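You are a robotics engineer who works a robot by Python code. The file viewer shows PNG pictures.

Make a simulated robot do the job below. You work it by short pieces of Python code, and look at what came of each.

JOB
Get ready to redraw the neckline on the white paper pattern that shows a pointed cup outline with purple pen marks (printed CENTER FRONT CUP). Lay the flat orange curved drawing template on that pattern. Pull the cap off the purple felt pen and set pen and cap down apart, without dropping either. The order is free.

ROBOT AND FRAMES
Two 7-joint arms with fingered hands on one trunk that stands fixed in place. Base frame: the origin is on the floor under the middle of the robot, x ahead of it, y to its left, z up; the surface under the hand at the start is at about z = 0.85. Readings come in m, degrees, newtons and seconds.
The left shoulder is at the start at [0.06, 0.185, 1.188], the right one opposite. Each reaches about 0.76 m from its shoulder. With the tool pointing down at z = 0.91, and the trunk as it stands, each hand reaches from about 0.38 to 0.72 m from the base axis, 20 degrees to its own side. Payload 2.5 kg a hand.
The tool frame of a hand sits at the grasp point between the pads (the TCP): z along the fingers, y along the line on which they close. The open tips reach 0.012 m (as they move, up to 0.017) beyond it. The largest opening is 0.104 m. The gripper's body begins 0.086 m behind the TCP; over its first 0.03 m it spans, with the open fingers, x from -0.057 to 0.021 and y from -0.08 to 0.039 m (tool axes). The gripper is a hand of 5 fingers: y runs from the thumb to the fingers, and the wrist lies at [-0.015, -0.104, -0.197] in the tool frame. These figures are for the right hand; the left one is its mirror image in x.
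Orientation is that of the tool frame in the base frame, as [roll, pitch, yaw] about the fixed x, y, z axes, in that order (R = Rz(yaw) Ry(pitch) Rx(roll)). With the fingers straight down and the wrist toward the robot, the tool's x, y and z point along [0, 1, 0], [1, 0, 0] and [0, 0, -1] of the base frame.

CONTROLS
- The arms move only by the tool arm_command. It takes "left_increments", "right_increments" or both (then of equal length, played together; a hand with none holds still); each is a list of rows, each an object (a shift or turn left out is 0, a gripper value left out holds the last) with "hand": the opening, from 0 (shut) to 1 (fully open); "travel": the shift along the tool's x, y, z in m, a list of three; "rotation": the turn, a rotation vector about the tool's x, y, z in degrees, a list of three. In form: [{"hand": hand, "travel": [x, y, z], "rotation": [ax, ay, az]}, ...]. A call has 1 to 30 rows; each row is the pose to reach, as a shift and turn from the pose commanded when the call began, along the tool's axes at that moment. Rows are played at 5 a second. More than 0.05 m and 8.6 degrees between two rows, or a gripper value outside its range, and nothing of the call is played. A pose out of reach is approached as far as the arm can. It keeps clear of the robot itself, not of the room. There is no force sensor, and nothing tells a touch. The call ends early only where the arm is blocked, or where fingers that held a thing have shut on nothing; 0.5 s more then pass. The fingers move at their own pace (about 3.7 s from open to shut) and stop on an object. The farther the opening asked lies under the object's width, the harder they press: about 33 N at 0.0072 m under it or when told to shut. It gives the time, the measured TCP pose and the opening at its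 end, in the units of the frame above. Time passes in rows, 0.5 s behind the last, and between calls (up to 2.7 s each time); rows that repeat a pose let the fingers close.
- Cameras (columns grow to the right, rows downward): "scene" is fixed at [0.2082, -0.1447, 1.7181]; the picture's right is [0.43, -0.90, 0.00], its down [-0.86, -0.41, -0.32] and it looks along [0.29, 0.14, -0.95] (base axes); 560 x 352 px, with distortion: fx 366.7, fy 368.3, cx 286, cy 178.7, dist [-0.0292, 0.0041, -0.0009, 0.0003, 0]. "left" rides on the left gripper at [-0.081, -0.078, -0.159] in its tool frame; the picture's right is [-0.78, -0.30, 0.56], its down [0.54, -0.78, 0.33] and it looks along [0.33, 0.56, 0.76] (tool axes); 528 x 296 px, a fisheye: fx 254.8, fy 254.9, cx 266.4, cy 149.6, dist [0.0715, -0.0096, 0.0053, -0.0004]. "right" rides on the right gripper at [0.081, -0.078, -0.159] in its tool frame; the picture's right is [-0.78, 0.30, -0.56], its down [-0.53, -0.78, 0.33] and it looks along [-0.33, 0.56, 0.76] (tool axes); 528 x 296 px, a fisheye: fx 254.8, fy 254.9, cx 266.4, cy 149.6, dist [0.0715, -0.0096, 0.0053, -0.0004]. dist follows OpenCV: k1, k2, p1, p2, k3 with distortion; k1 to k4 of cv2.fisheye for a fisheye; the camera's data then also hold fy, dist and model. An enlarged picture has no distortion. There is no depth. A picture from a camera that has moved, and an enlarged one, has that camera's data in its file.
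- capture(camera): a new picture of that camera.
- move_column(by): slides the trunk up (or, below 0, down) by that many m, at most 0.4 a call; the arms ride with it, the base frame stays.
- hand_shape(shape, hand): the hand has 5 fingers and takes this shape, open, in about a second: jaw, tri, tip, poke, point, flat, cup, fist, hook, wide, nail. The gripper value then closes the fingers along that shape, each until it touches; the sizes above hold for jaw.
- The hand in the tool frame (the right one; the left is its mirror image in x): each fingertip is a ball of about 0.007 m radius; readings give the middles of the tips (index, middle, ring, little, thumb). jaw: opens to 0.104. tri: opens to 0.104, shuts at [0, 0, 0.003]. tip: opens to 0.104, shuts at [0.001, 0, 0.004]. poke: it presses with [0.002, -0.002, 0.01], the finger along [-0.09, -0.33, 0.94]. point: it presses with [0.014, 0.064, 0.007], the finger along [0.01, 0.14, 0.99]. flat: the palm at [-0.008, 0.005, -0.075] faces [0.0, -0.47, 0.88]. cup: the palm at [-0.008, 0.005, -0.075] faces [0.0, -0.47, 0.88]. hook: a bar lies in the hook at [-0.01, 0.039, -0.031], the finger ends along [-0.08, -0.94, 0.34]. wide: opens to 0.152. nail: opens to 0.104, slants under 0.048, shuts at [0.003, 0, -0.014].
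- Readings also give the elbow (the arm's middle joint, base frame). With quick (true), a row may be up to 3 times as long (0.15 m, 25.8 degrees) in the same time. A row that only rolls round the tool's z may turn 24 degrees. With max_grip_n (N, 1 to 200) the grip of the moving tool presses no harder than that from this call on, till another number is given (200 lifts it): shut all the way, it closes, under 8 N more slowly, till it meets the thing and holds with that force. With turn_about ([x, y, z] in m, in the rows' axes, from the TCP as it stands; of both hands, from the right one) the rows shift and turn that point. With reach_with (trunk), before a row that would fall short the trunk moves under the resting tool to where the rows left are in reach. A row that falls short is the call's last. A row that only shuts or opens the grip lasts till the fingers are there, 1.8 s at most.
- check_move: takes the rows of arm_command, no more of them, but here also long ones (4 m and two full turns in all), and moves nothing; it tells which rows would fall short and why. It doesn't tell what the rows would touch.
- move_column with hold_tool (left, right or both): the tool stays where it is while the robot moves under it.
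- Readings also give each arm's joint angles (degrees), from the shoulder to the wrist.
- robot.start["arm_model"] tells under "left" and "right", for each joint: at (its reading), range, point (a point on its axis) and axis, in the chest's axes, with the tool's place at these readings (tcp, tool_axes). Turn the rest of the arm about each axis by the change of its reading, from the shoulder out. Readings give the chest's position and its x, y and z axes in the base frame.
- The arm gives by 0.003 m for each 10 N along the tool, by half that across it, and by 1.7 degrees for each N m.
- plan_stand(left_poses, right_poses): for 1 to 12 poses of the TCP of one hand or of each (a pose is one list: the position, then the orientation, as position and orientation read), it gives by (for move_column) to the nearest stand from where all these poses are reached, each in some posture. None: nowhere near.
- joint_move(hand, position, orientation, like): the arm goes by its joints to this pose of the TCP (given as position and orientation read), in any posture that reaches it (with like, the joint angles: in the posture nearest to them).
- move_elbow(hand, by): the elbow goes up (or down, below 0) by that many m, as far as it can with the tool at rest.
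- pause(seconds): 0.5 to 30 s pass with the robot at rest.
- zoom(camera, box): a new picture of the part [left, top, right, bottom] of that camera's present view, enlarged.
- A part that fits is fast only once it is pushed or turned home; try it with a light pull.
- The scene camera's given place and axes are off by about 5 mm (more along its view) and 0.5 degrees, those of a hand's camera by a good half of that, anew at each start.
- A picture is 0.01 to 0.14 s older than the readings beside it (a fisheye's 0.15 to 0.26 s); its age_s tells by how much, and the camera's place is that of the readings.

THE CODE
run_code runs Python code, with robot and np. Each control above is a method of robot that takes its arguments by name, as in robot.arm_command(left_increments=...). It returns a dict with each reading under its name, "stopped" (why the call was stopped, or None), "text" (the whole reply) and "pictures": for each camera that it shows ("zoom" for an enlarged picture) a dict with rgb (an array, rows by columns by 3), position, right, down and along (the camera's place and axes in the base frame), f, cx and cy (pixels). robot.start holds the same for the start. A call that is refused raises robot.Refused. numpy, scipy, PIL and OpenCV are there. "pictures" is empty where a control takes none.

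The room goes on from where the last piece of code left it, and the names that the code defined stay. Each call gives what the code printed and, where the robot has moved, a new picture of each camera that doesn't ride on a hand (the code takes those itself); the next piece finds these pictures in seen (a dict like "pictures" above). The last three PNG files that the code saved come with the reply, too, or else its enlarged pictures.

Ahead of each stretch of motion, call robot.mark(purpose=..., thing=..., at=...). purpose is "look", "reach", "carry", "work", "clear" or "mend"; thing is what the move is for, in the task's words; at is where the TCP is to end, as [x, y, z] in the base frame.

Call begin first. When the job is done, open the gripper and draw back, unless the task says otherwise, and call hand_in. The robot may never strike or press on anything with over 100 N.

Request:
begin()

```text
The code runs in /workdir/runs/start0.
time_s: 0.0
left_position: [0.5362, 0.0895, 1.066]
left_orientation: [180.0, 0.0, 90.0]
left_grip_width: 0.1032
left_shape: jaw
left_fingertips: [[-0.0068, 0.0578, 0.0028], [0.0114, 0.0589, 0.0037], [0.0284, 0.0606, -0.0002], [0.0431, 0.0567, -0.0195], [-0.0003, -0.0596, 0.0019]]
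left_joint angles: [68.0, 20.7, -41.9, 95.1, 36.1, -104.6, 42.4]
left_elbow: [0.3021, 0.27, 1.1044]
right_position: [0.4771, -0.236, 1.0637]
right_orientation: [180.0, 0.0, 89.9]
right_grip_width: 0.1037
right_shape: jaw
right_fingertips: [[0.0055, 0.0581, 0.0028], [-0.012, 0.0585, 0.0041], [-0.0282, 0.0589, 0.0002], [-0.0425, 0.0569, -0.0185], [0.0, -0.0591, 0.0016]]
right_joint angles: [60.2, 55.0, -35.3, 112.7, -122.2, 95.7, -141.3]
right_elbow: [0.2124, -0.3968, 1.1196]
trunk travel left (down, up): [-0.583, 0.357]
chest position: [0.001, -0.0011, 1.1881]
chest axes: [[1.0, -0.0002, 0.0], [0.0002, 1.0, 0.0], [0.0, 0.0, 1.0]]
at 0 s; pictures: scene
```

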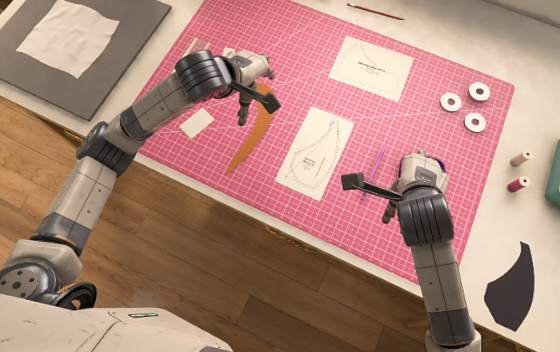

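```python
from PIL import Image
import json
print(robot.start.keys())
print(json.dumps(robot.start["arm_model"]))
def save(p,name,scale=1):
    im=Image.fromarray(np.asarray(p['rgb']).astype(np.uint8))
    if scale!=1: im=im.resize((int(im.width*scale),int(im.height*scale)),Image.LANCZOS)
    im.save(name)
l=robot.capture(camera='left'); r=robot.capture(camera='right')
print(l['text'])
L0=l['pictures']['left']; R0=r['pictures']['right']
save(L0,'l0.png',2); save(R0,'r0.png',2)
z=robot.zoom(camera='scene',box=[170,20,470,230])
print(z['text'])
Z0=z['pictures']['zoom']; print({k:v for k,v in Z0.items() if k!='rgb'},Z0['rgb'].shape)
print({k:v for k,v in L0.items() if k!='rgb'})
save(Z0,'z0.png')
```

```text
dict_keys(['stopped', 'text', 'time_s', 'left_position', 'left_orientation', 'left_grip_width', 'left_shape', 'left_fingertips', 'left_joint angles', 'left_elbow', 'right_position', 'right_orientation', 'right_grip_width', 'right_shape', 'right_fingertips', 'right_joint angles', 'right_elbow', 'trunk travel left (down, up)', 'chest position', 'chest axes', 'pictures', 'arm_model'])
{"left": {"at": [68.0, 20.74, -41.85, 95.1, 36.08, -104.57, 42.42], "range": [[-66.0, 170.0], [-23.0, 147.0], [-147.0, 147.0], [2.0, 144.0], [-164.0, 164.0], [-115.0, 115.0], [-172.0, 172.0]], "point": [[0.06, 0.1262, 0.0], [0.06, 0.185, 0.0], [0.1302, 0.2137, -0.0284], [0.3041, 0.2681, -0.0825], [0.3571, 0.2198, -0.036], [0.4312, 0.1043, 0.0756], [0.4643, 0.1043, 0.0317]], "axis": [[0.0, -1.0, 0.0], [0.3746, 0.0, 0.9272], [-0.8671, -0.3541, 0.3503], [-0.0053, -0.6966, -0.7174], [-0.4191, 0.653, -0.6309], [-0.5389, -0.7381, -0.4059], [-0.6018, 0.0002, 0.7987]], "slides": [false, false, false, false, false, false, false], "tcp": [0.5356, 0.0893, -0.1217], "tool_axes": [[0.0002, 1.0, 0.0], [1.0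, -0.0002, -0.0001], [-0.0001, 0.0, -1.0]]}, "right": {"at": [60.19, 54.99, -35.28, 112.74, -122.2, 95.71, -141.29], "range": [[-66.0, 170.0], [-23.0, 147.0], [-147.0, 147.0], [2.0, 144.0], [-164.0, 164.0], [-115.0, 115.0], [-172.0, 172.0]], "point": [[0.06, -0.1262, 0.0], [0.06, -0.185, 0.0], [0.1003, -0.2513, -0.0231], [0.2107, -0.3995, -0.0676], [0.2729, -0.3603, -0.0237], [0.3719, -0.2503, 0.073], [0.405, -0.2503, 0.029]], "axis": [[0.0, -1.0, 0.0], [-0.4972, 0.0, -0.8676], [0.4978, -0.819, -0.2853], [-0.293, -0.4684, 0.8335], [0.5603, 0.6222, 0.5466], [-0.4994, 0.7804, -0.3763], [0.6018, 0.0, -0.7987]], "slides": [false, false, false, false, false, false, false], "tcp": [0.4764, -0.2353, -0.1243], "tool_axes": [[0.0001, 1.0, 0.0], [1.0, -0.0001, -0.0001], [-0.0001, 0.0, -1.0]]}}
taken
1.66 times; it has an f, cx and cy of its own
{'position': array([ 0.2082, -0.1447,  1.7181]), 'right': array([ 0.4305, -0.9026,  0.    ]), 'down': array([-0.8554, -0.408 , -0.3191]), 'along': array([ 0.288 ,  0.1374, -0.9477]), 'f': 607.6, 'cx': 222.6, 'cy': 264.5, 'age_s': 0.033} (350, 560, 3)
{'position': array([0.458 , 0.0083, 1.2278]), 'right': array([-0.2974, -0.7749, -0.5577]), 'down': array([-0.7754,  0.5368, -0.3325]), 'along': array([ 0.5571,  0.3335, -0.7606]), 'f': 254.8, 'cx': 266.4, 'cy': 149.6, 'fy': 254.9, 'dist': array([ 0.0715, -0.0096,  0.0053, -0.0004]), 'model': 'fisheye', 'age_s': 0.22}
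at 0 s; pictures: l0.png, r0.png, z0.png
```

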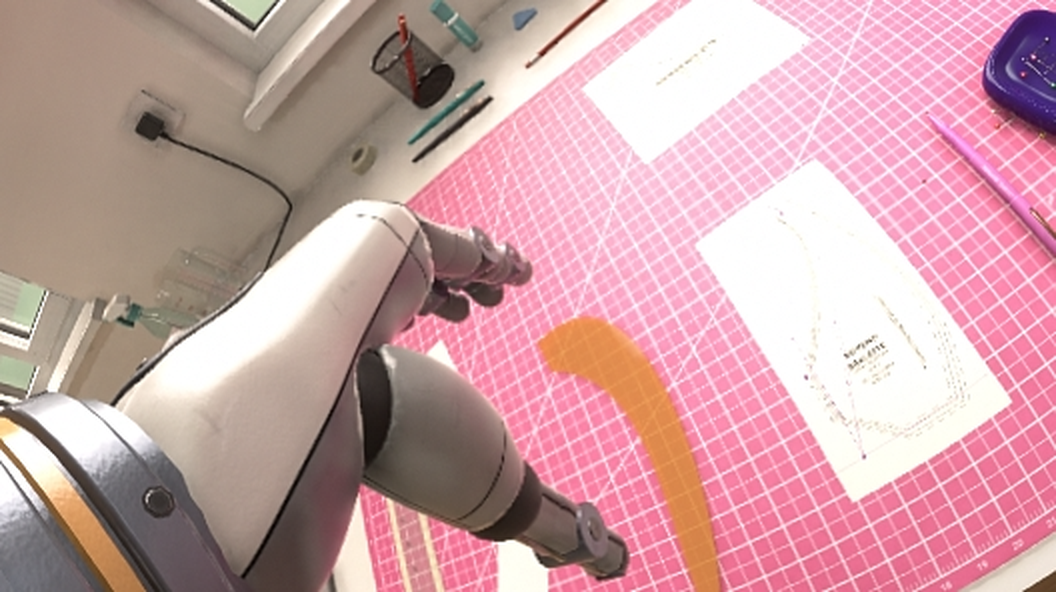

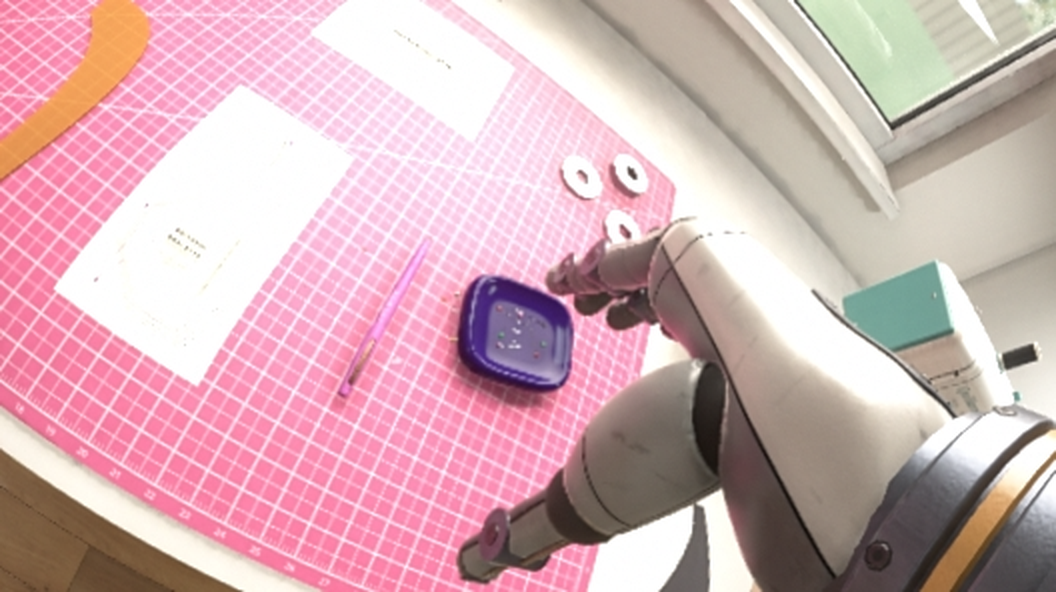

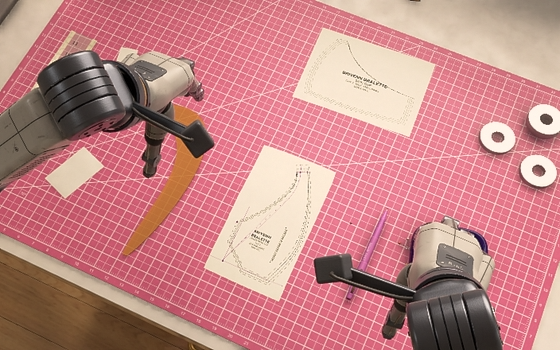

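```python
def zoom(cam,box,name=None,scale=2):
    z=robot.zoom(camera=cam,box=box); p=z['pictures']['zoom']
    print(z['text'][:40],p['rgb'].shape,p['f'],p['cx'],p['cy'])
    if name: save(p,name,scale)
    return p
Zpat=zoom('scene',[260,100,370,205],'a.png')
Zpen=zoom('scene',[335,145,405,210],'b.png')
Ztem=zoom('scene',[200,75,300,180],'c.png')
```

```text
3.34 times; it has an f, cx and cy of it (350, 560, 3) 1224.4 182.8 262.1
5.39 times; it has an f, cx and cy of it (350, 560, 3) 1978.0 -174.4 181.0
3.34 times; it has an f, cx and cy of it (350, 560, 3) 1223.4 400.6 345.4
at 0 s; pictures: a.png, b.png, c.png
```

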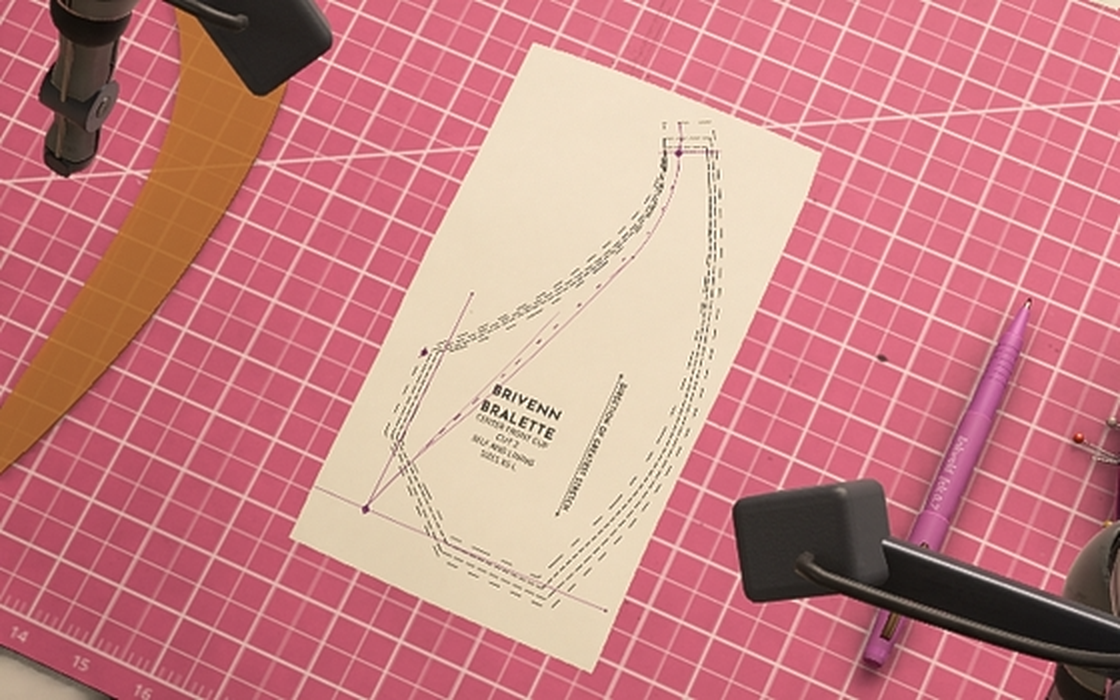

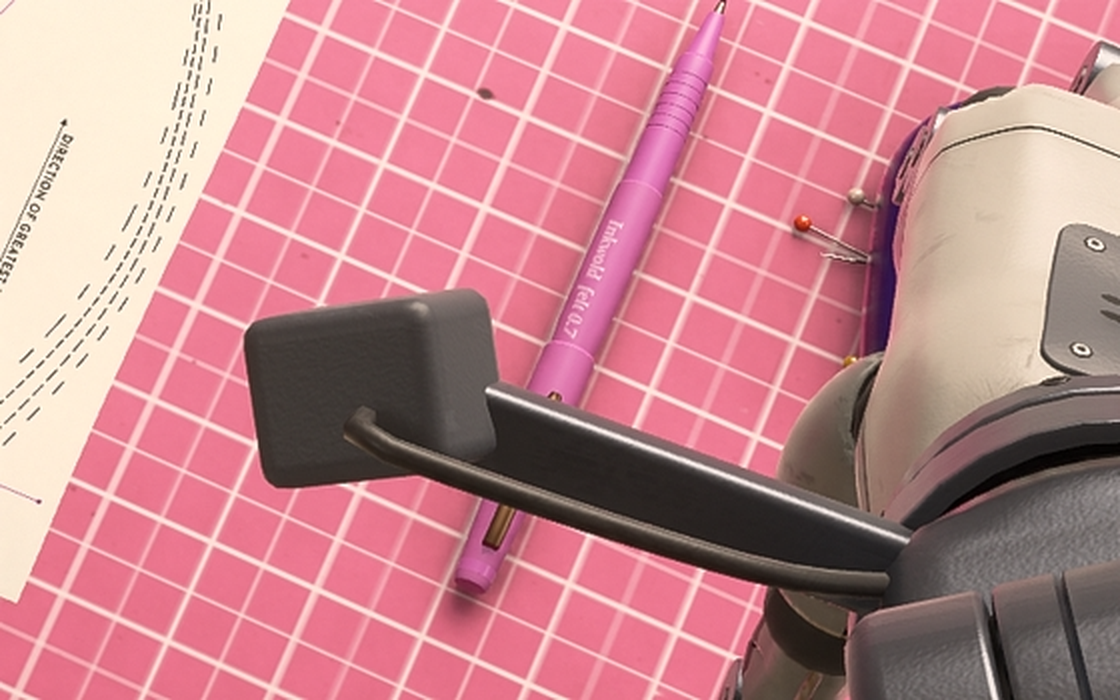

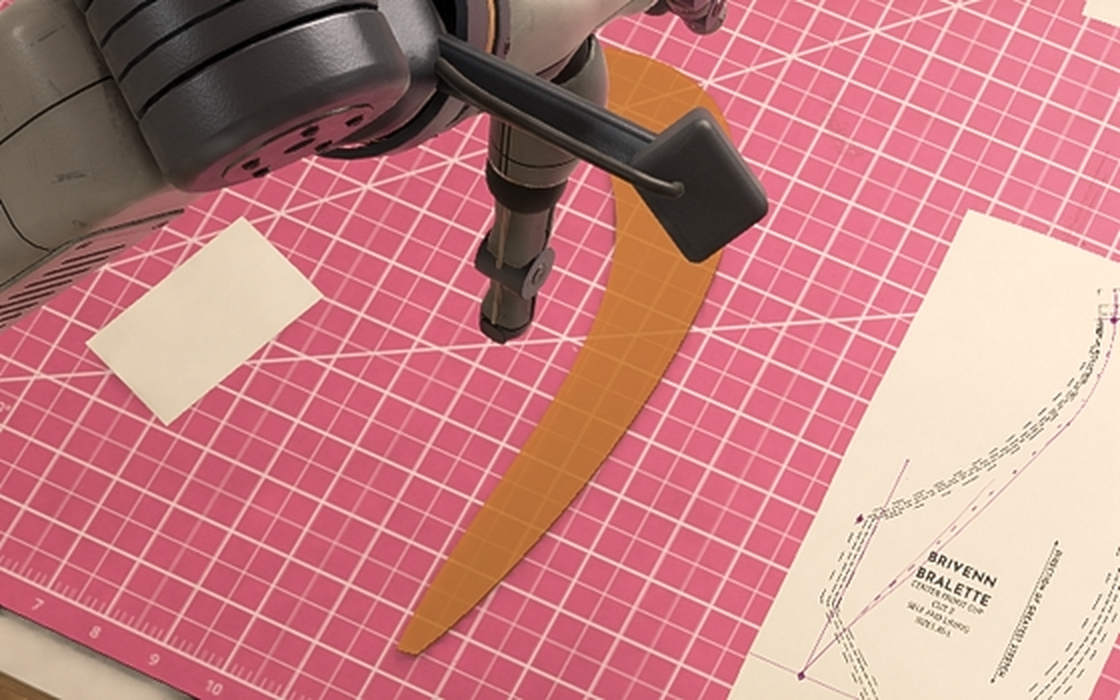

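```python
ZRpen=zoom('right',[150,110,240,205],'a.png')
ZLtem=zoom('left',[240,145,400,296],'b.png')
ZLpen=zoom('left',[440,45,528,140],'c.png')
```

```text
5.20 times; it has an f, cx and cy of it (528, 528, 3) 1324.2 657.1 219.1
2.80 times; it has an f, cx and cy of it (528, 528, 3) 712.6 81.0 26.1
2.67 times; it has an f, cx and cy of it (528, 528, 3) 681.3 -530.8 490.1
at 0 s; pictures: a.png, b.png, c.png
```

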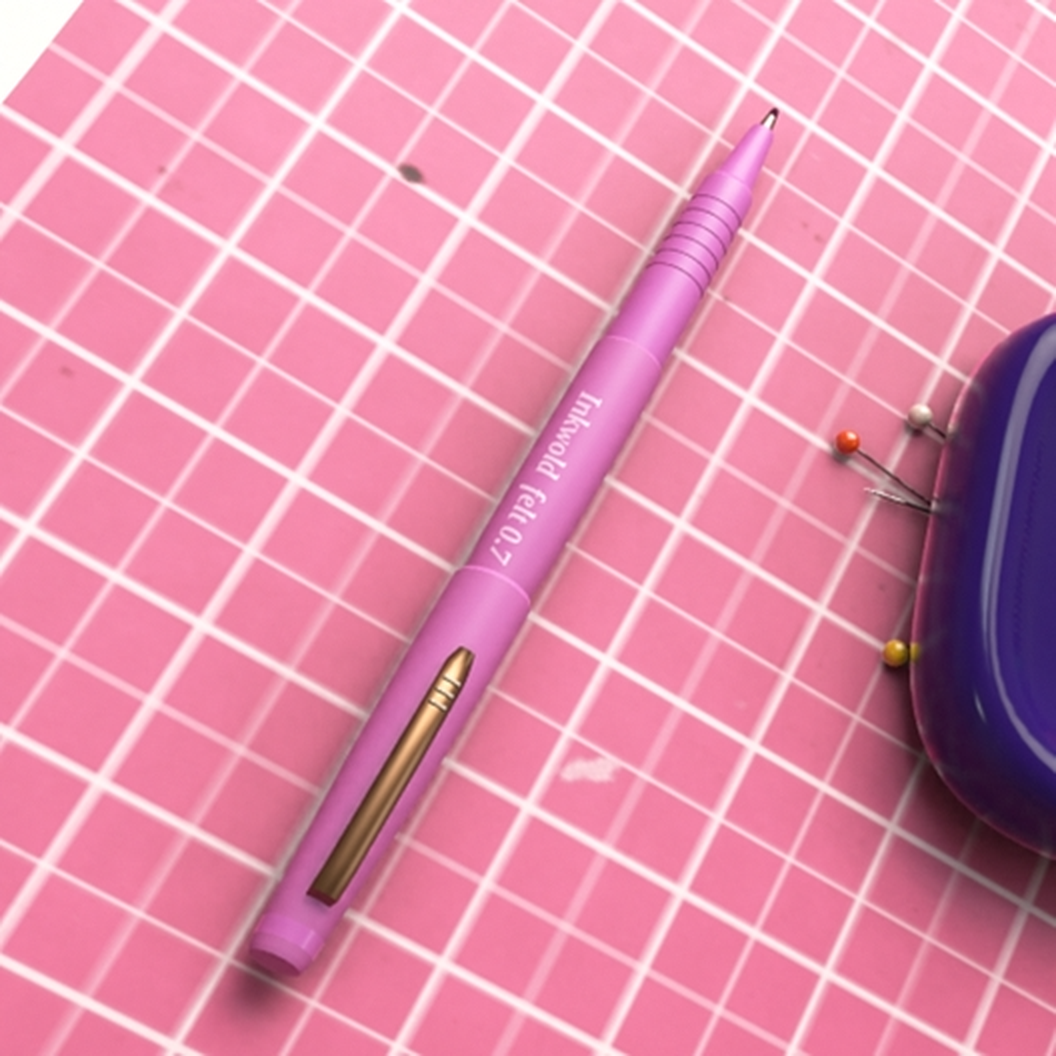

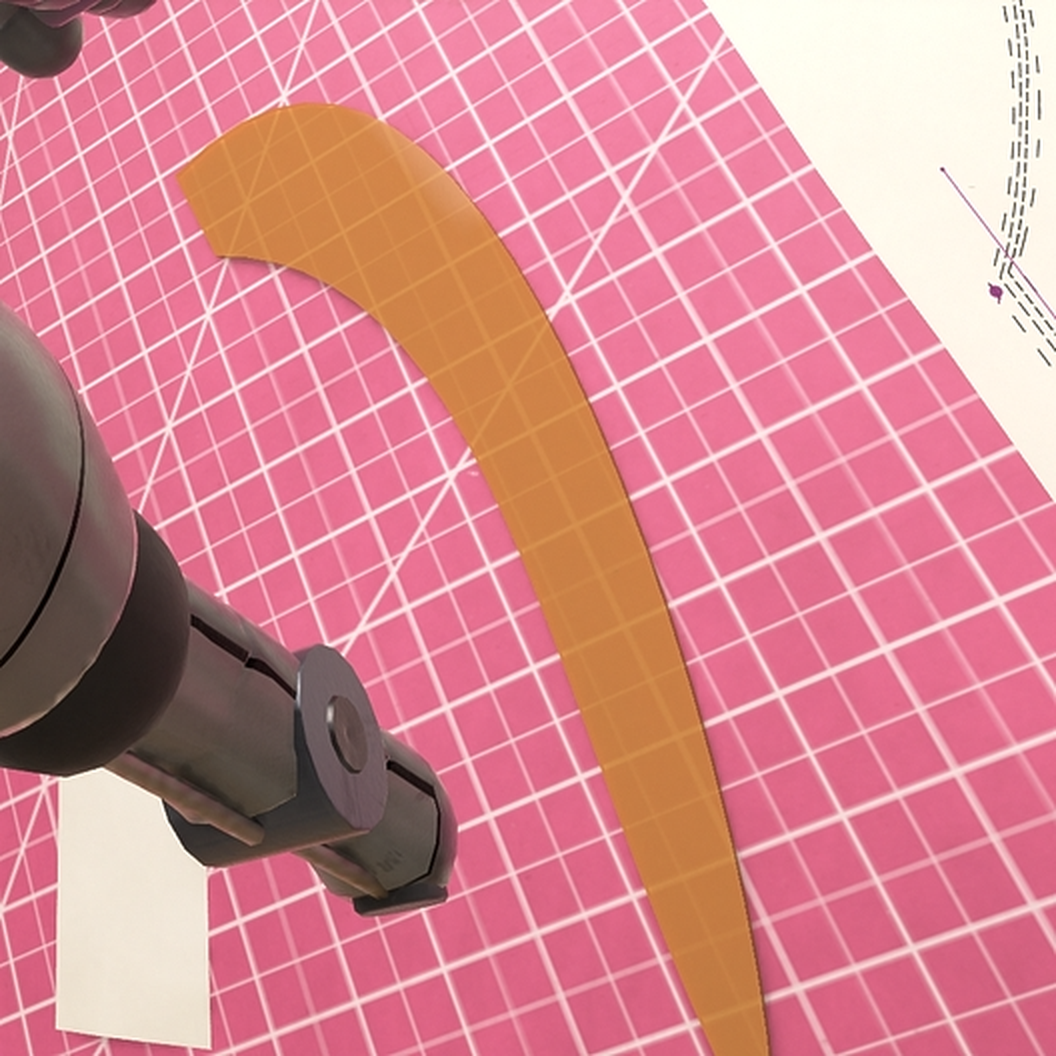

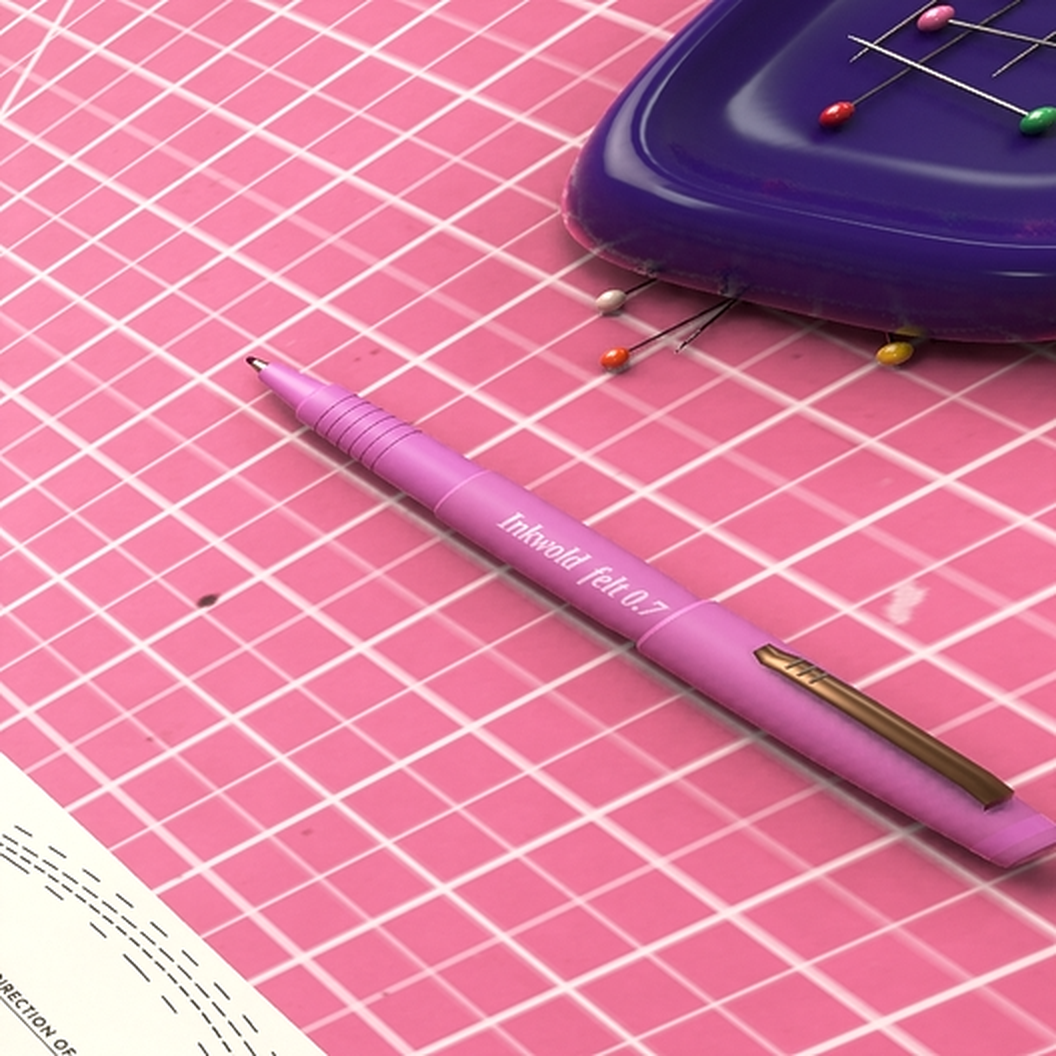

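```python
import cv2
from scipy.spatial.transform import Rotation as Rot
np.set_printoptions(precision=4,suppress=True,linewidth=150)
def ray(p,u,v,s=1):
    u=(u+0.5)/s-0.5; v=(v+0.5)/s-0.5
    f=p['f']; fy=p.get('fy',f)
    K=np.array([[f,0,p['cx']],[0,fy,p['cy']],[0,0,1]])
    if p.get('model')=='fisheye':
        x,y=cv2.fisheye.undistortPoints(np.array([[[u,v]]],float),K,np.array(p['dist']))[0,0]
    elif p.get('dist') is not None:
        x,y=cv2.undistortPoints(np.array([[[u,v]]],float),K,np.array(p['dist']))[0,0]
    else: x=(u-p['cx'])/f; y=(v-p['cy'])/fy
    d=np.array(p['along'])+x*np.array(p['right'])+y*np.array(p['down'])
    return np.array(p['position']),d/np.linalg.norm(d)
def onz(p,u,v,z,s=1):
    o,d=ray(p,u,v,s); return o+d*(z-o[2])/d[2]
def tri(rays):
    A=np.zeros((3,3));b=np.zeros(3)
    for o,d in rays:
        M=np.eye(3)-np.outer(d,d);A+=M;b+=M@o
    X=np.linalg.solve(A,b)
    return X,np.array([np.linalg.norm(np.cross(X-o,d)) for o,d in rays])
def proj(p,X,s=1):
    X=np.atleast_2d(X)-np.array(p['position'])
    c=np.stack([X@np.array(p['right']),X@np.array(p['down']),X@np.array(p['along'])],1)
    f=p['f']; fy=p.get('fy',f)
    K=np.array([[f,0,p['cx']],[0,fy,p['cy']],[0,0,1]])
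    if p.get('model')=='fisheye':
        uv=cv2.fisheye.projectPoints(c.reshape(-1,1,3),np.zeros(3),np.zeros(3),K,np.array(p['dist']))[0].reshape(-1,2)
    elif p.get('dist') is not None:
        uv=cv2.projectPoints(c,np.zeros(3),np.zeros(3),K,np.array(p['dist']))[0].reshape(-1,2)
    else: uv=np.stack([f*c[:,0]/c[:,2]+p['cx'],fy*c[:,1]/c[:,2]+p['cy']],1)
    return (uv+0.5)*s-0.5
pts={'spot':[(ZRpen,411,173),(ZLpen,208,600),(Zpen,486,94)],
'tip':[(ZRpen,776,109),(ZLpen,247,359),(Zpat,1030,298)],
'red':[(ZRpen,847,441),(ZLpen,614,358),(Zpen,803,223)],
'white':[(ZRpen,920,416),(ZLpen,610,300),(Zpen,856,196)],
'yellow':[(ZRpen,895,652),(ZLpen,895,352)],
'smudge':[(ZRpen,590,770),(ZLpen,905,603)],
'cliptip':[(ZRpen,467,650),(ZLpen,758,652)],
'clipend':[(ZRpen,320,895),(ZLpen,1000,800)]}
for k,v in pts.items():
    print(k,*tri([ray(*a,2) for a in v]),'| hands',*tri([ray(*a,2) for a in v[:2]]))
```

```text
spot [ 0.6183 -0.1649  0.8457] [0.0038 0.0004 0.0038] | hands [ 0.6142 -0.1614  0.8525] [0.0008 0.0008]
tip [ 0.6648 -0.2076  0.8496] [0.0036 0.0007 0.003 ] | hands [ 0.6596 -0.2034  0.857 ] [0.001 0.001]
red [ 0.619  -0.245   0.8473] [0.0037 0.001  0.0031] | hands [ 0.614  -0.2396  0.8557] [0.0009 0.0009]
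white [ 0.631  -0.2541  0.8472] [0.0036 0.0011 0.0029] | hands [ 0.6258 -0.2487  0.8555] [0.001 0.001]
yellow [ 0.5856 -0.2614  0.8571] [0.0009 0.0009] | hands [ 0.5856 -0.2614  0.8571] [0.0009 0.0009]
smudge [ 0.5443 -0.2277  0.8548] [0.0005 0.0005] | hands [ 0.5443 -0.2277  0.8548] [0.0005 0.0005]
cliptip [ 0.5458 -0.2023  0.8662] [0.0002 0.0002] | hands [ 0.5458 -0.2023  0.8662] [0.0002 0.0002]
clipend [ 0.5061 -0.2015  0.8676] [0.0004 0.0004] | hands [ 0.5061 -0.2015  0.8676] [0.0004 0.0004]
at 0 s; pictures: none, as the robot has not moved
```

```python
def qz(cam,box):
    return robot.zoom(camera=cam,box=[int(b) for b in box])['pictures']['zoom']
S_t=[qz('scene',[x,y,x+112,y+70]) for x in (150,250,350,440) for y in (20,80,140,200)]
L_t=[qz('left',[x,y,x+110,y+110]) for x in (230,325,418) for y in (0,93,186)]
R_t=[qz('right',[x,y,x+110,y+110]) for x in (0,95,190) for y in (0,93,186)]
X0,X1,Y0,Y1=0.38,0.85,-0.42,0.25
def ortho(pics,z,res=0.0005,ext=None):
    x0,x1,y0,y1=ext or (X0,X1,Y0,Y1)
    xs=np.arange(x1,x0,-res); ys=np.arange(y1,y0,-res)
    P=np.stack([np.repeat(xs,len(ys)),np.tile(ys,len(xs)),np.full(len(xs)*len(ys),z)],1)
    out=np.zeros((len(xs),len(ys),3),np.uint8); best=np.zeros((len(xs),len(ys)))
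    for p in pics:
        uv=proj(p,P).reshape(len(xs),len(ys),2).astype(np.float32)
        h,w=p['rgb'].shape[:2]
        m=np.minimum(np.minimum(uv[...,0],w-1-uv[...,0]),np.minimum(uv[...,1],h-1-uv[...,1]))
        m=np.where(m>0,m*0.001+p['f'],0)
        m[((P-p['position'])@p['along']).reshape(m.shape)<0]=0
        im=cv2.remap(np.asarray(p['rgb']).astype(np.uint8),uv[...,0],uv[...,1],cv2.INTER_LINEAR)
        s=m>best; out[s]=im[s]; best[s]=m[s]
    return out
oS=ortho(S_t,0.852);oL=ortho(L_t,0.852);oR=ortho(R_t,0.852)
for n,o in zip('abc',(oS,oL,oR)): Image.fromarray(o).save(n+'.png')
print(oS.shape)
```

```text
(940, 1340, 3)
at 0 s; pictures: a.png, b.png, c.png
```

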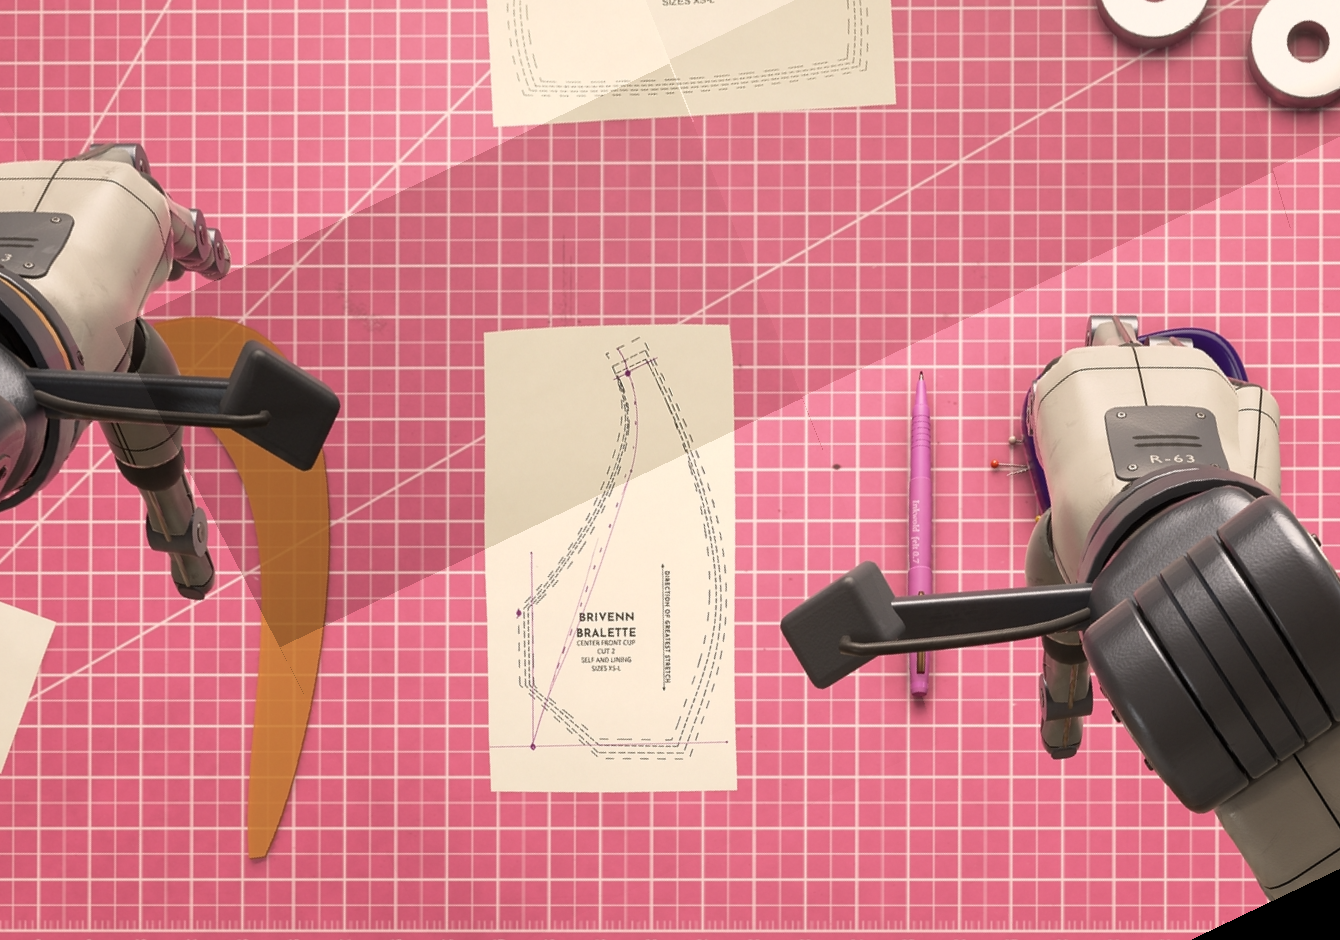

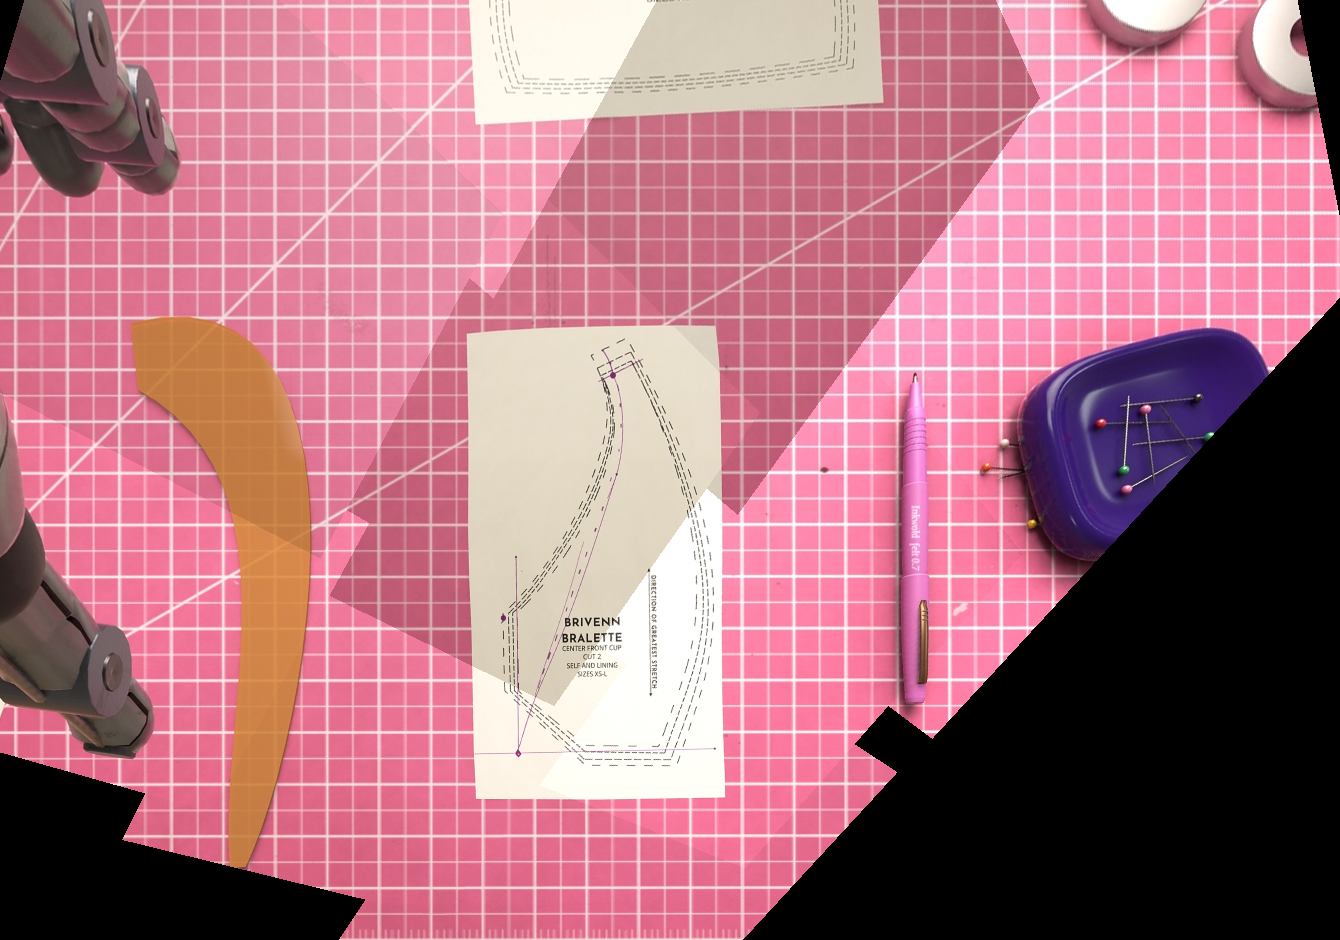

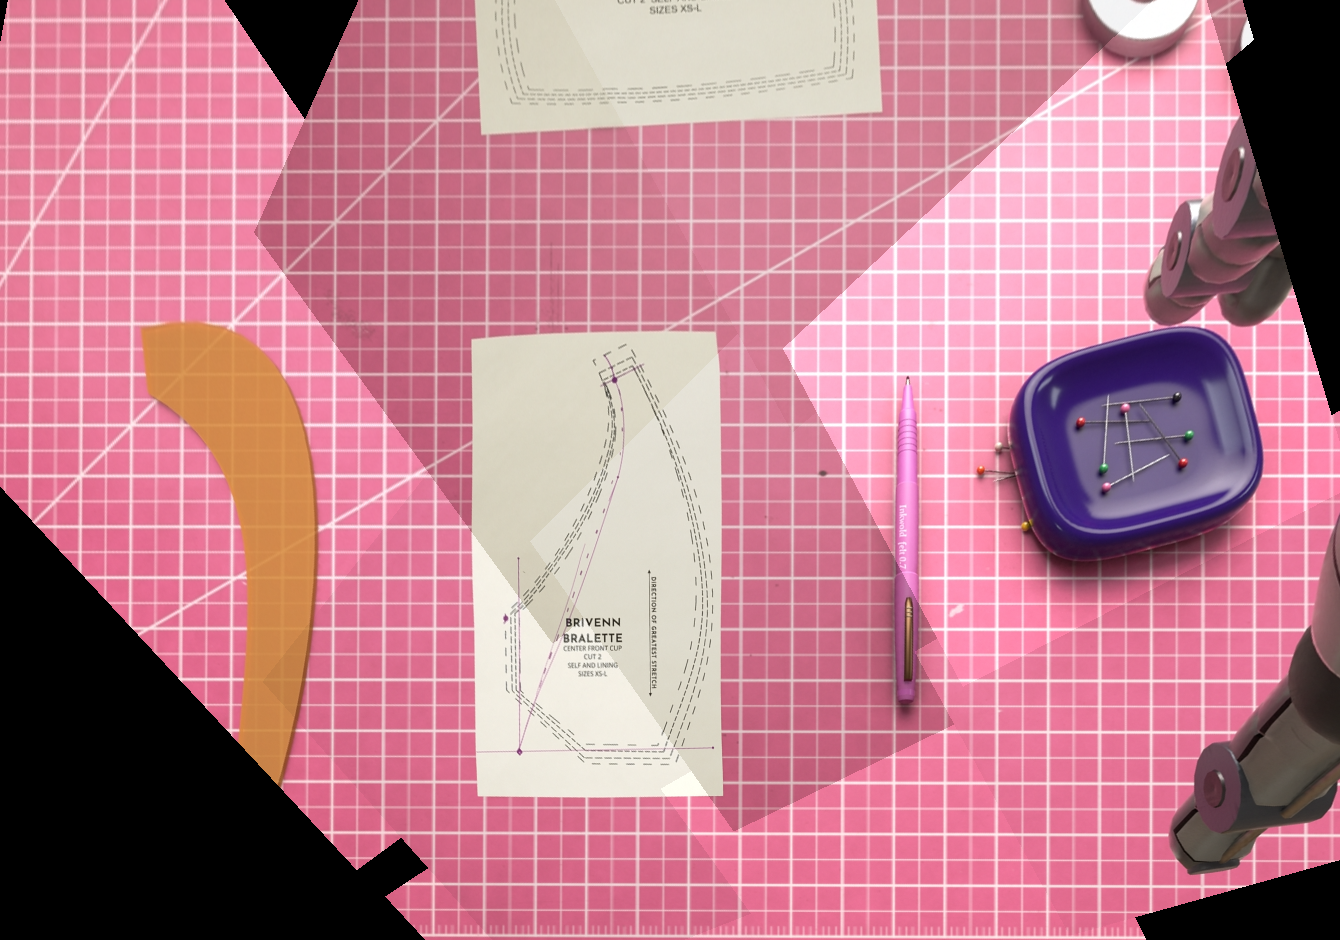

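```python
from scipy.optimize import least_squares
from scipy import ndimage as ndi
def crossings(o,anchor,step=51.3,zz=0.852,ext=None,res=0.0005):
    x0,x1,y0,y1=ext or (X0,X1,Y0,Y1)
    g=o[...,1].astype(float); R_=o[...,0].astype(float);B_=o[...,2].astype(float)
    H,W=g.shape
    def refine(u,v):
        for it in range(2):
            ui,vi=int(round(u)),int(round(v))
            if ui<20 or vi<20 or ui>W-21 or vi>H-21: return None
            pa=g[vi-18:vi+19,ui-18:ui+19]; pr=R_[vi-18:vi+19,ui-18:ui+19];pb=B_[vi-18:vi+19,ui-18:ui+19]
            if pr.min()<150 or np.median(pr-pa)<60 or np.percentile(pb-pa,5)<-14 or np.percentile(pb-pa,97)>48: return None
            cu=np.median(pa,0);cv_=np.median(pa,1)
            out=[]
            for c in (cu,cv_):
                c=c-np.median(c); k=10+np.argmax(c[10:27])
                if c[k]<35: return None
                w=np.clip(c[k-3:k+4]-0.2*c[k],0,None); out.append(k-18+(w@np.arange(-3,4))/w.sum())
            u,v=ui+out[0],vi+out[1]
        return u,v
    found={(0,0):refine(*anchor) or anchor}
    order=sorted([(i,j) for i in range(-25,25) for j in range(-20,20)],key=lambda a:a[0]**2+a[1]**2)
    for (i,j) in order[1:]:
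        k=min(found,key=lambda a:(a[0]-i)**2+(a[1]-j)**2)
        r=refine(found[k][0]+(i-k[0])*step,found[k][1]+(j-k[1])*step)
        if r: found[(i,j)]=r
    ij=np.array(list(found)); uv=np.array(list(found.values()))
    P=np.stack([x1-uv[:,1]*res,y1-uv[:,0]*res,np.full(len(uv),zz)],1)
    return ij,P
data=[]
for o,a,p in ((oS,(449,213),S_t[0]),(oL,(431,213),L_t[0]),(oR,(437,222),R_t[0])):
    ij,P=crossings(o,a); d=P-p['position']; data.append((ij,np.array(p['position']),d)); print(len(ij))
def resid(x,fixs=None,full=False):
    gx,gy,gz,th,s1,s2=x[:6]; out=[]
    for k,(ij,o,d) in enumerate(data):
        t=x[6+6*k:9+6*k]; r=x[9+6*k:12+6*k]
        dd=Rot.from_rotvec(r).apply(d); oo=o+t
        P=oo+dd*((gz-oo[2])/dd[:,2])[:,None]
        G=np.stack([-ij[:,1]*s1,-ij[:,0]*s2],1)@np.array([[np.cos(th),np.sin(th)],[-np.sin(th),np.cos(th)]])+[gx,gy]
        e=(P[:,:2]-G)
        if full: print(k,np.median(np.abs(e)),np.abs(e).max())
        out.append((e/0.0003).ravel())
        out.append(t/(0.005 if k==0 else 0.002)); out.append(r/np.radians(0.4 if k==0 else 0.25))
    if fixs: out.append([(s1-fixs)/1e-6,(s2-fixs)/1e-6])
    return np.concatenate(out)
x0=np.r_[0.74,0.03,0.852,0,0.0254,0.0254,np.zeros(18)]
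for fs in (None,0.0254):
    sol=least_squares(resid,x0,args=(fs,),loss='soft_l1',f_scale=2,x_scale=0.001); resid(sol.x,full=True)
    print(fs,sol.x[:6]*1000,'\n',sol.x[6:].reshape(3,6)*[1000,1000,1000,57.3,57.3,57.3],sol.cost)
    if fs is None: solA=sol
    else: solB=sol
```

```text
227
203
238
0 1.67192816315255e-05 0.0001580923723016603
1 3.15410921686507e-05 0.0001964539648139363
2 4.722705946502703e-05 0.00021843685245170885
None [738.6089  33.9299 858.1843  -0.907   25.3899  25.3853] 
 [[-2.3614  1.0997 -3.6728  0.5059 -0.1649  0.0721]
 [ 0.861   0.011  -1.8162  0.002  -0.0428 -0.1126]
 [-0.4774 -0.1861  2.6433  0.3285 -0.2068  0.1315]] 22.04537357772345
0 1.634641014219146e-05 0.00015702464918029846
1 3.189227754554769e-05 0.00019967695139111452
2 4.7779394282326804e-05 0.00021136116633493907
0.0254 [738.7083  33.9921 857.937   -0.92    25.4002  25.3998] 
 [[-2.3271  1.0304 -3.3591  0.508  -0.1513  0.0722]
 [ 0.8741  0.0859 -1.851  -0.0008 -0.036  -0.1153]
 [-0.4951 -0.2503  2.616   0.3311 -0.1998  0.1328]] 22.620289089389594
at 0 s; pictures: none, as the robot has not moved
```

```python
print({k:v for k,v in R0.items() if k!='rgb'})
print({k:v for k,v in l.items() if k not in('pictures',)})
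print({k:v for k,v in L_t[0].items() if k!='rgb'});print({k:v for k,v in L_t[5].items() if k!='rgb'})
A=zoom('left',[205,100,285,180],'a.png');B=zoom('left',[255,226,325,296],'b.png');C=zoom('scene',[220,60,290,130],'c.png')
```

```text
{'position': array([ 0.3982, -0.1546,  1.2231]), 'right': array([ 0.2953, -0.7763,  0.5569]), 'down': array([-0.7773, -0.5341, -0.3324]), 'along': array([ 0.5555, -0.3347, -0.7612]), 'f': 254.8, 'cx': 266.4, 'cy': 149.6, 'fy': 254.9, 'dist': array([ 0.0715, -0.0096,  0.0053, -0.0004]), 'model': 'fisheye', 'age_s': 0.229}
{'stopped': None, 'text': 'taken', 'taken': ''}
{'position': array([0.458 , 0.0083, 1.2278]), 'right': array([-0.2974, -0.7749, -0.5577]), 'down': array([-0.7754,  0.5368, -0.3325]), 'along': array([ 0.5571,  0.3335, -0.7606]), 'f': 1042.6, 'cx': 176.2, 'cy': 691.0, 'age_s': 0.22}
{'position': array([0.458 , 0.0083, 1.2278]), 'right': array([-0.2974, -0.7749, -0.5577]), 'down': array([-0.7754,  0.5368, -0.3325]), 'along': array([ 0.5571,  0.3335, -0.7606]), 'f': 876.1, 'cx': -205.7, 'cy': -118.2, 'age_s': 0.22}
6.45 times; it has an f, cx and cy of it (528, 528, 3) 1643.9 406.2 327.9
6.23 times; it has an f, cx and cy of it (528, 528, 3) 1587.1 99.7 -488.0
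4.99 times; it has an f, cx and cy of it (350, 560, 3) 1831.5 435.2 592.0
at 0 s; pictures: a.png, b.png, c.png
```

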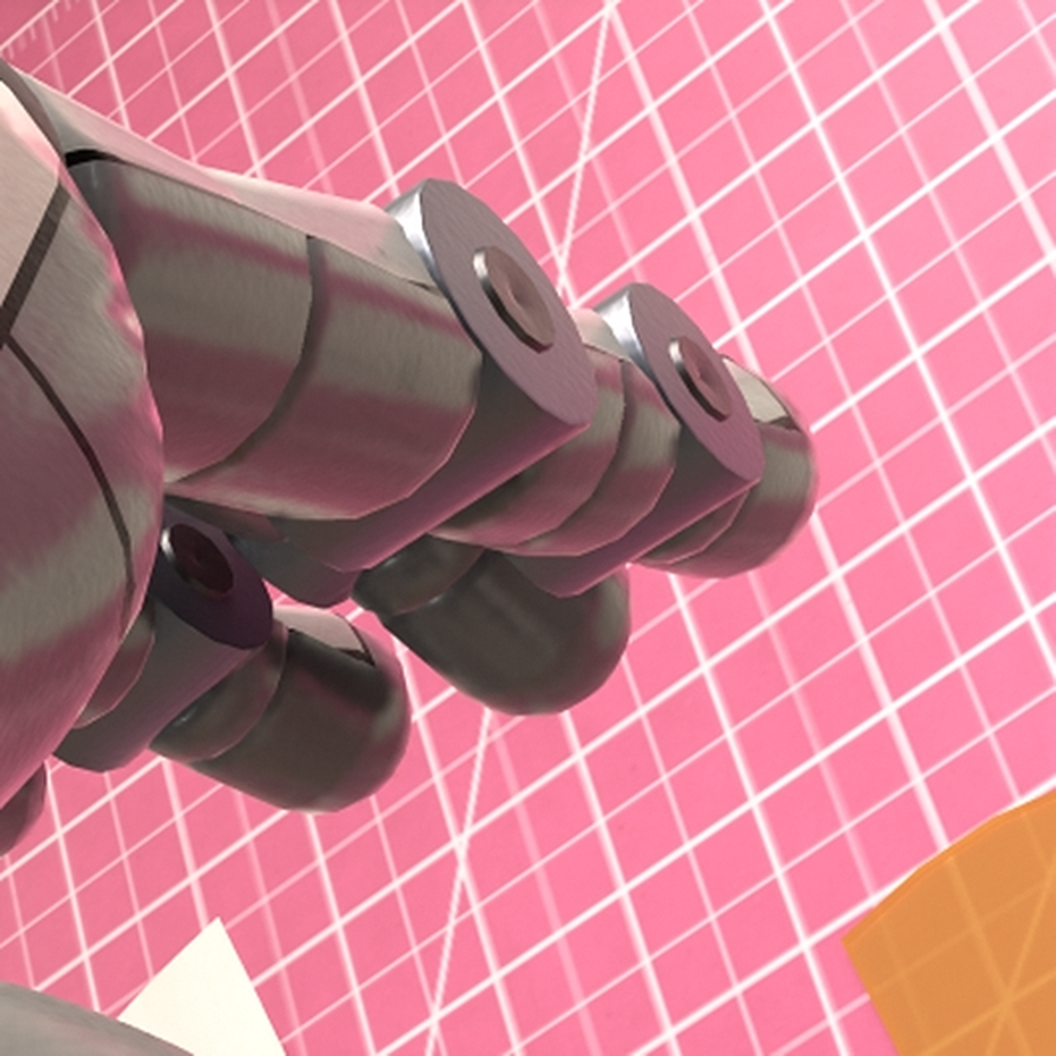

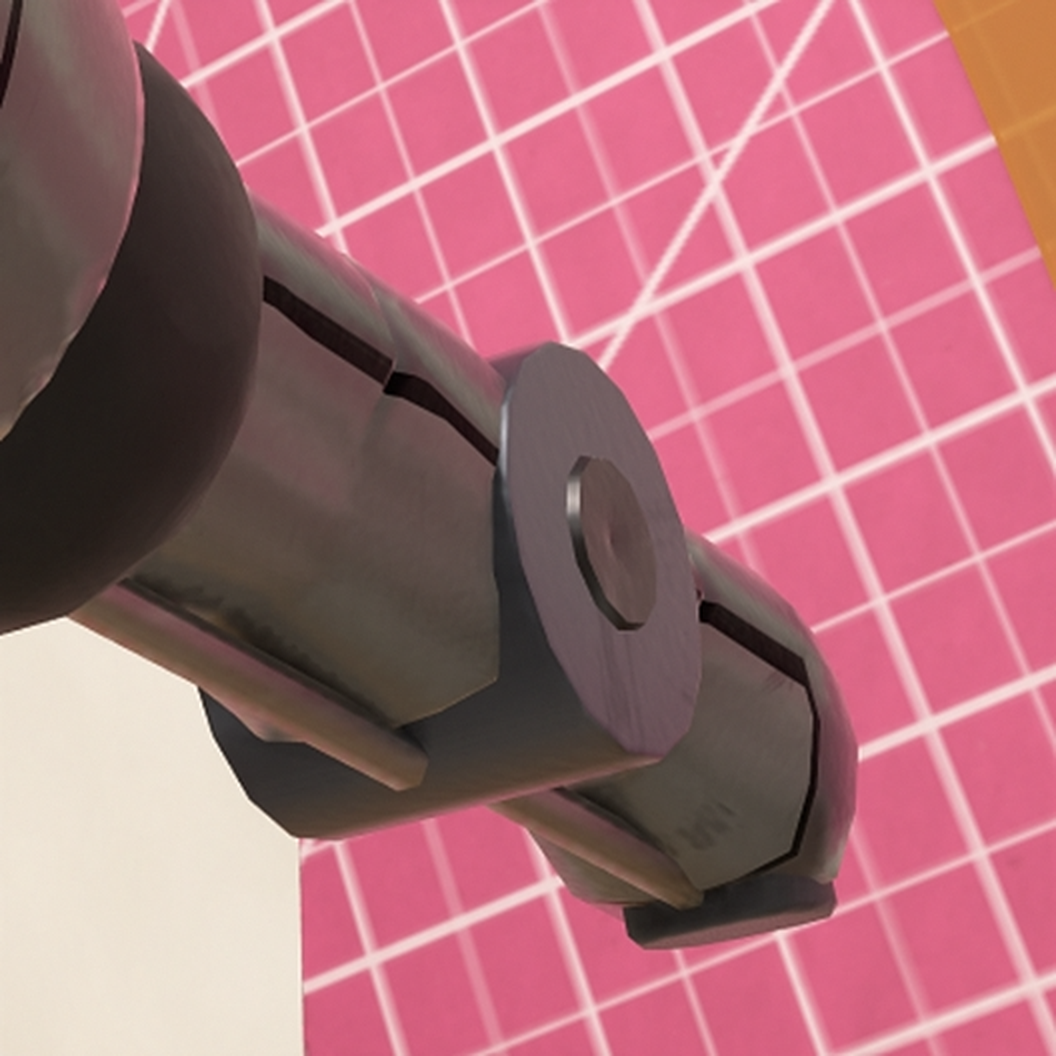

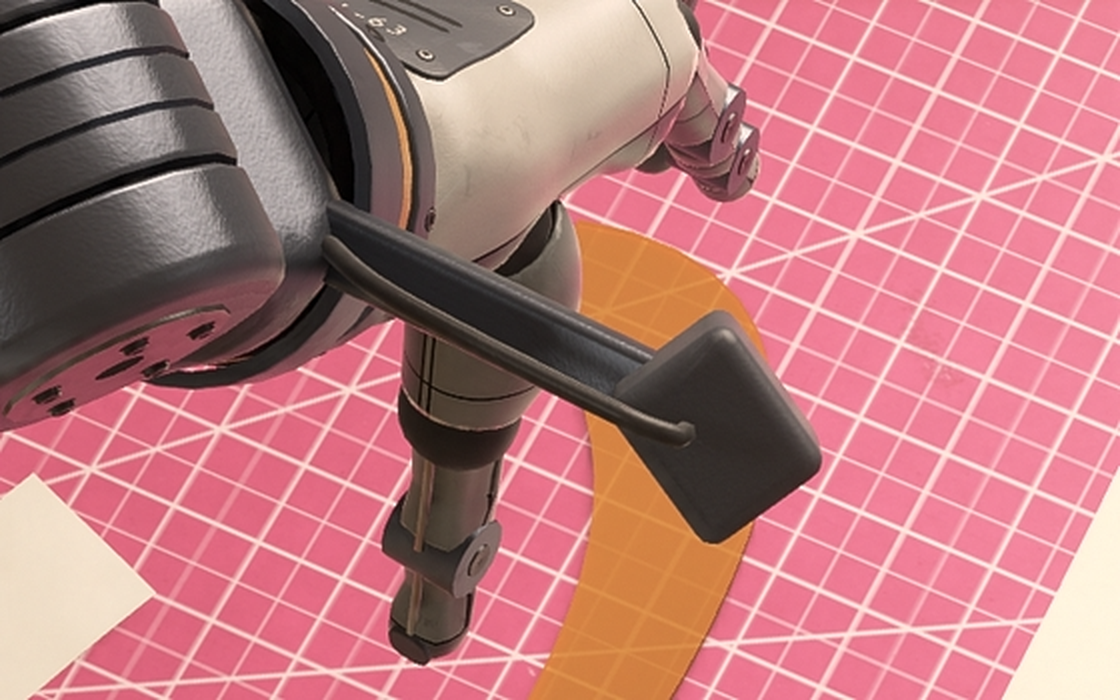

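```python
from PIL import ImageDraw
ST=dict(robot.start)
def pose(st,h): return np.array(st[h+'_position']),Rot.from_euler('xyz',st[h+'_orientation'],degrees=True).as_matrix()
def camR(p): 
    M=np.stack([p['right'],p['down'],p['along']],1); U,_,Vt=np.linalg.svd(M); return U@Vt
xs=solB.x; ZM=xs[2]
COR={}
for k,(n,p) in enumerate((('scene',S_t[0]),('left',L_t[0]),('right',R_t[0]))):
    Rc=camR(p); t=xs[6+6*k:9+6*k]; r=Rot.from_rotvec(xs[9+6*k:12+6*k]).as_matrix()
    COR[n]=(Rc.T@t,Rc.T@r@Rc)
def fix(p,n):
    Rc=camR(p); t,r=COR[n]; q=dict(p); q['position']=np.array(p['position'])+Rc@t; M=Rc@r
    q['right'],q['down'],q['along']=M.T; return q
def tips(st,h):
    p,R=pose(st,h); return p+np.array(st[h+'_fingertips'])@R.T
def drawballs(p,Xs,name,s=2,rad=0.007):
    im=Image.fromarray(np.asarray(p['rgb']).astype(np.uint8)); im=im.resize((im.width*s,im.height*s),Image.LANCZOS); d=ImageDraw.Draw(im)
    for X in Xs:
        v=X-p['position']; v/=np.linalg.norm(v); a=np.cross(v,[0,1,0.1]);a/=np.linalg.norm(a);b=np.cross(v,a)
        t=np.linspace(0,2*np.pi,40); c=proj(p,X+rad*(np.outer(np.cos(t),a)+np.outer(np.sin(t),b)),s)
        d.line([tuple(q) for q in c],fill=(0,255,0),width=1)
    im.save(name); return im
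A2=qz('right',[255,105,335,185]);B2=qz('right',[210,226,280,296])
ims=[drawballs(fix(p,h),tips(ST,h),'t.png',1) for p,h in ((A,'left'),(B,'left'),(A2,'right'),(B2,'right'))]
W=Image.new('RGB',(1056,1056))
for i,im in enumerate(ims): W.paste(im,((i%2)*528,(i//2)*528))
W.save('a.png')
drawballs(fix(C,'scene'),tips(ST,'left'),'b.png')
Sf=[fix(p,'scene') for p in S_t];Lf=[fix(p,'left') for p in L_t];Rf=[fix(p,'right') for p in R_t]
ext=(0.40,0.71,0.07,0.20)
o3=[ortho(P_,ZM,0.0003,ext) for P_ in (Sf,Lf,Rf)]
Image.fromarray(np.hstack(o3)).save('c.png')
```

```text
at 0 s; pictures: a.png, b.png, c.png
```

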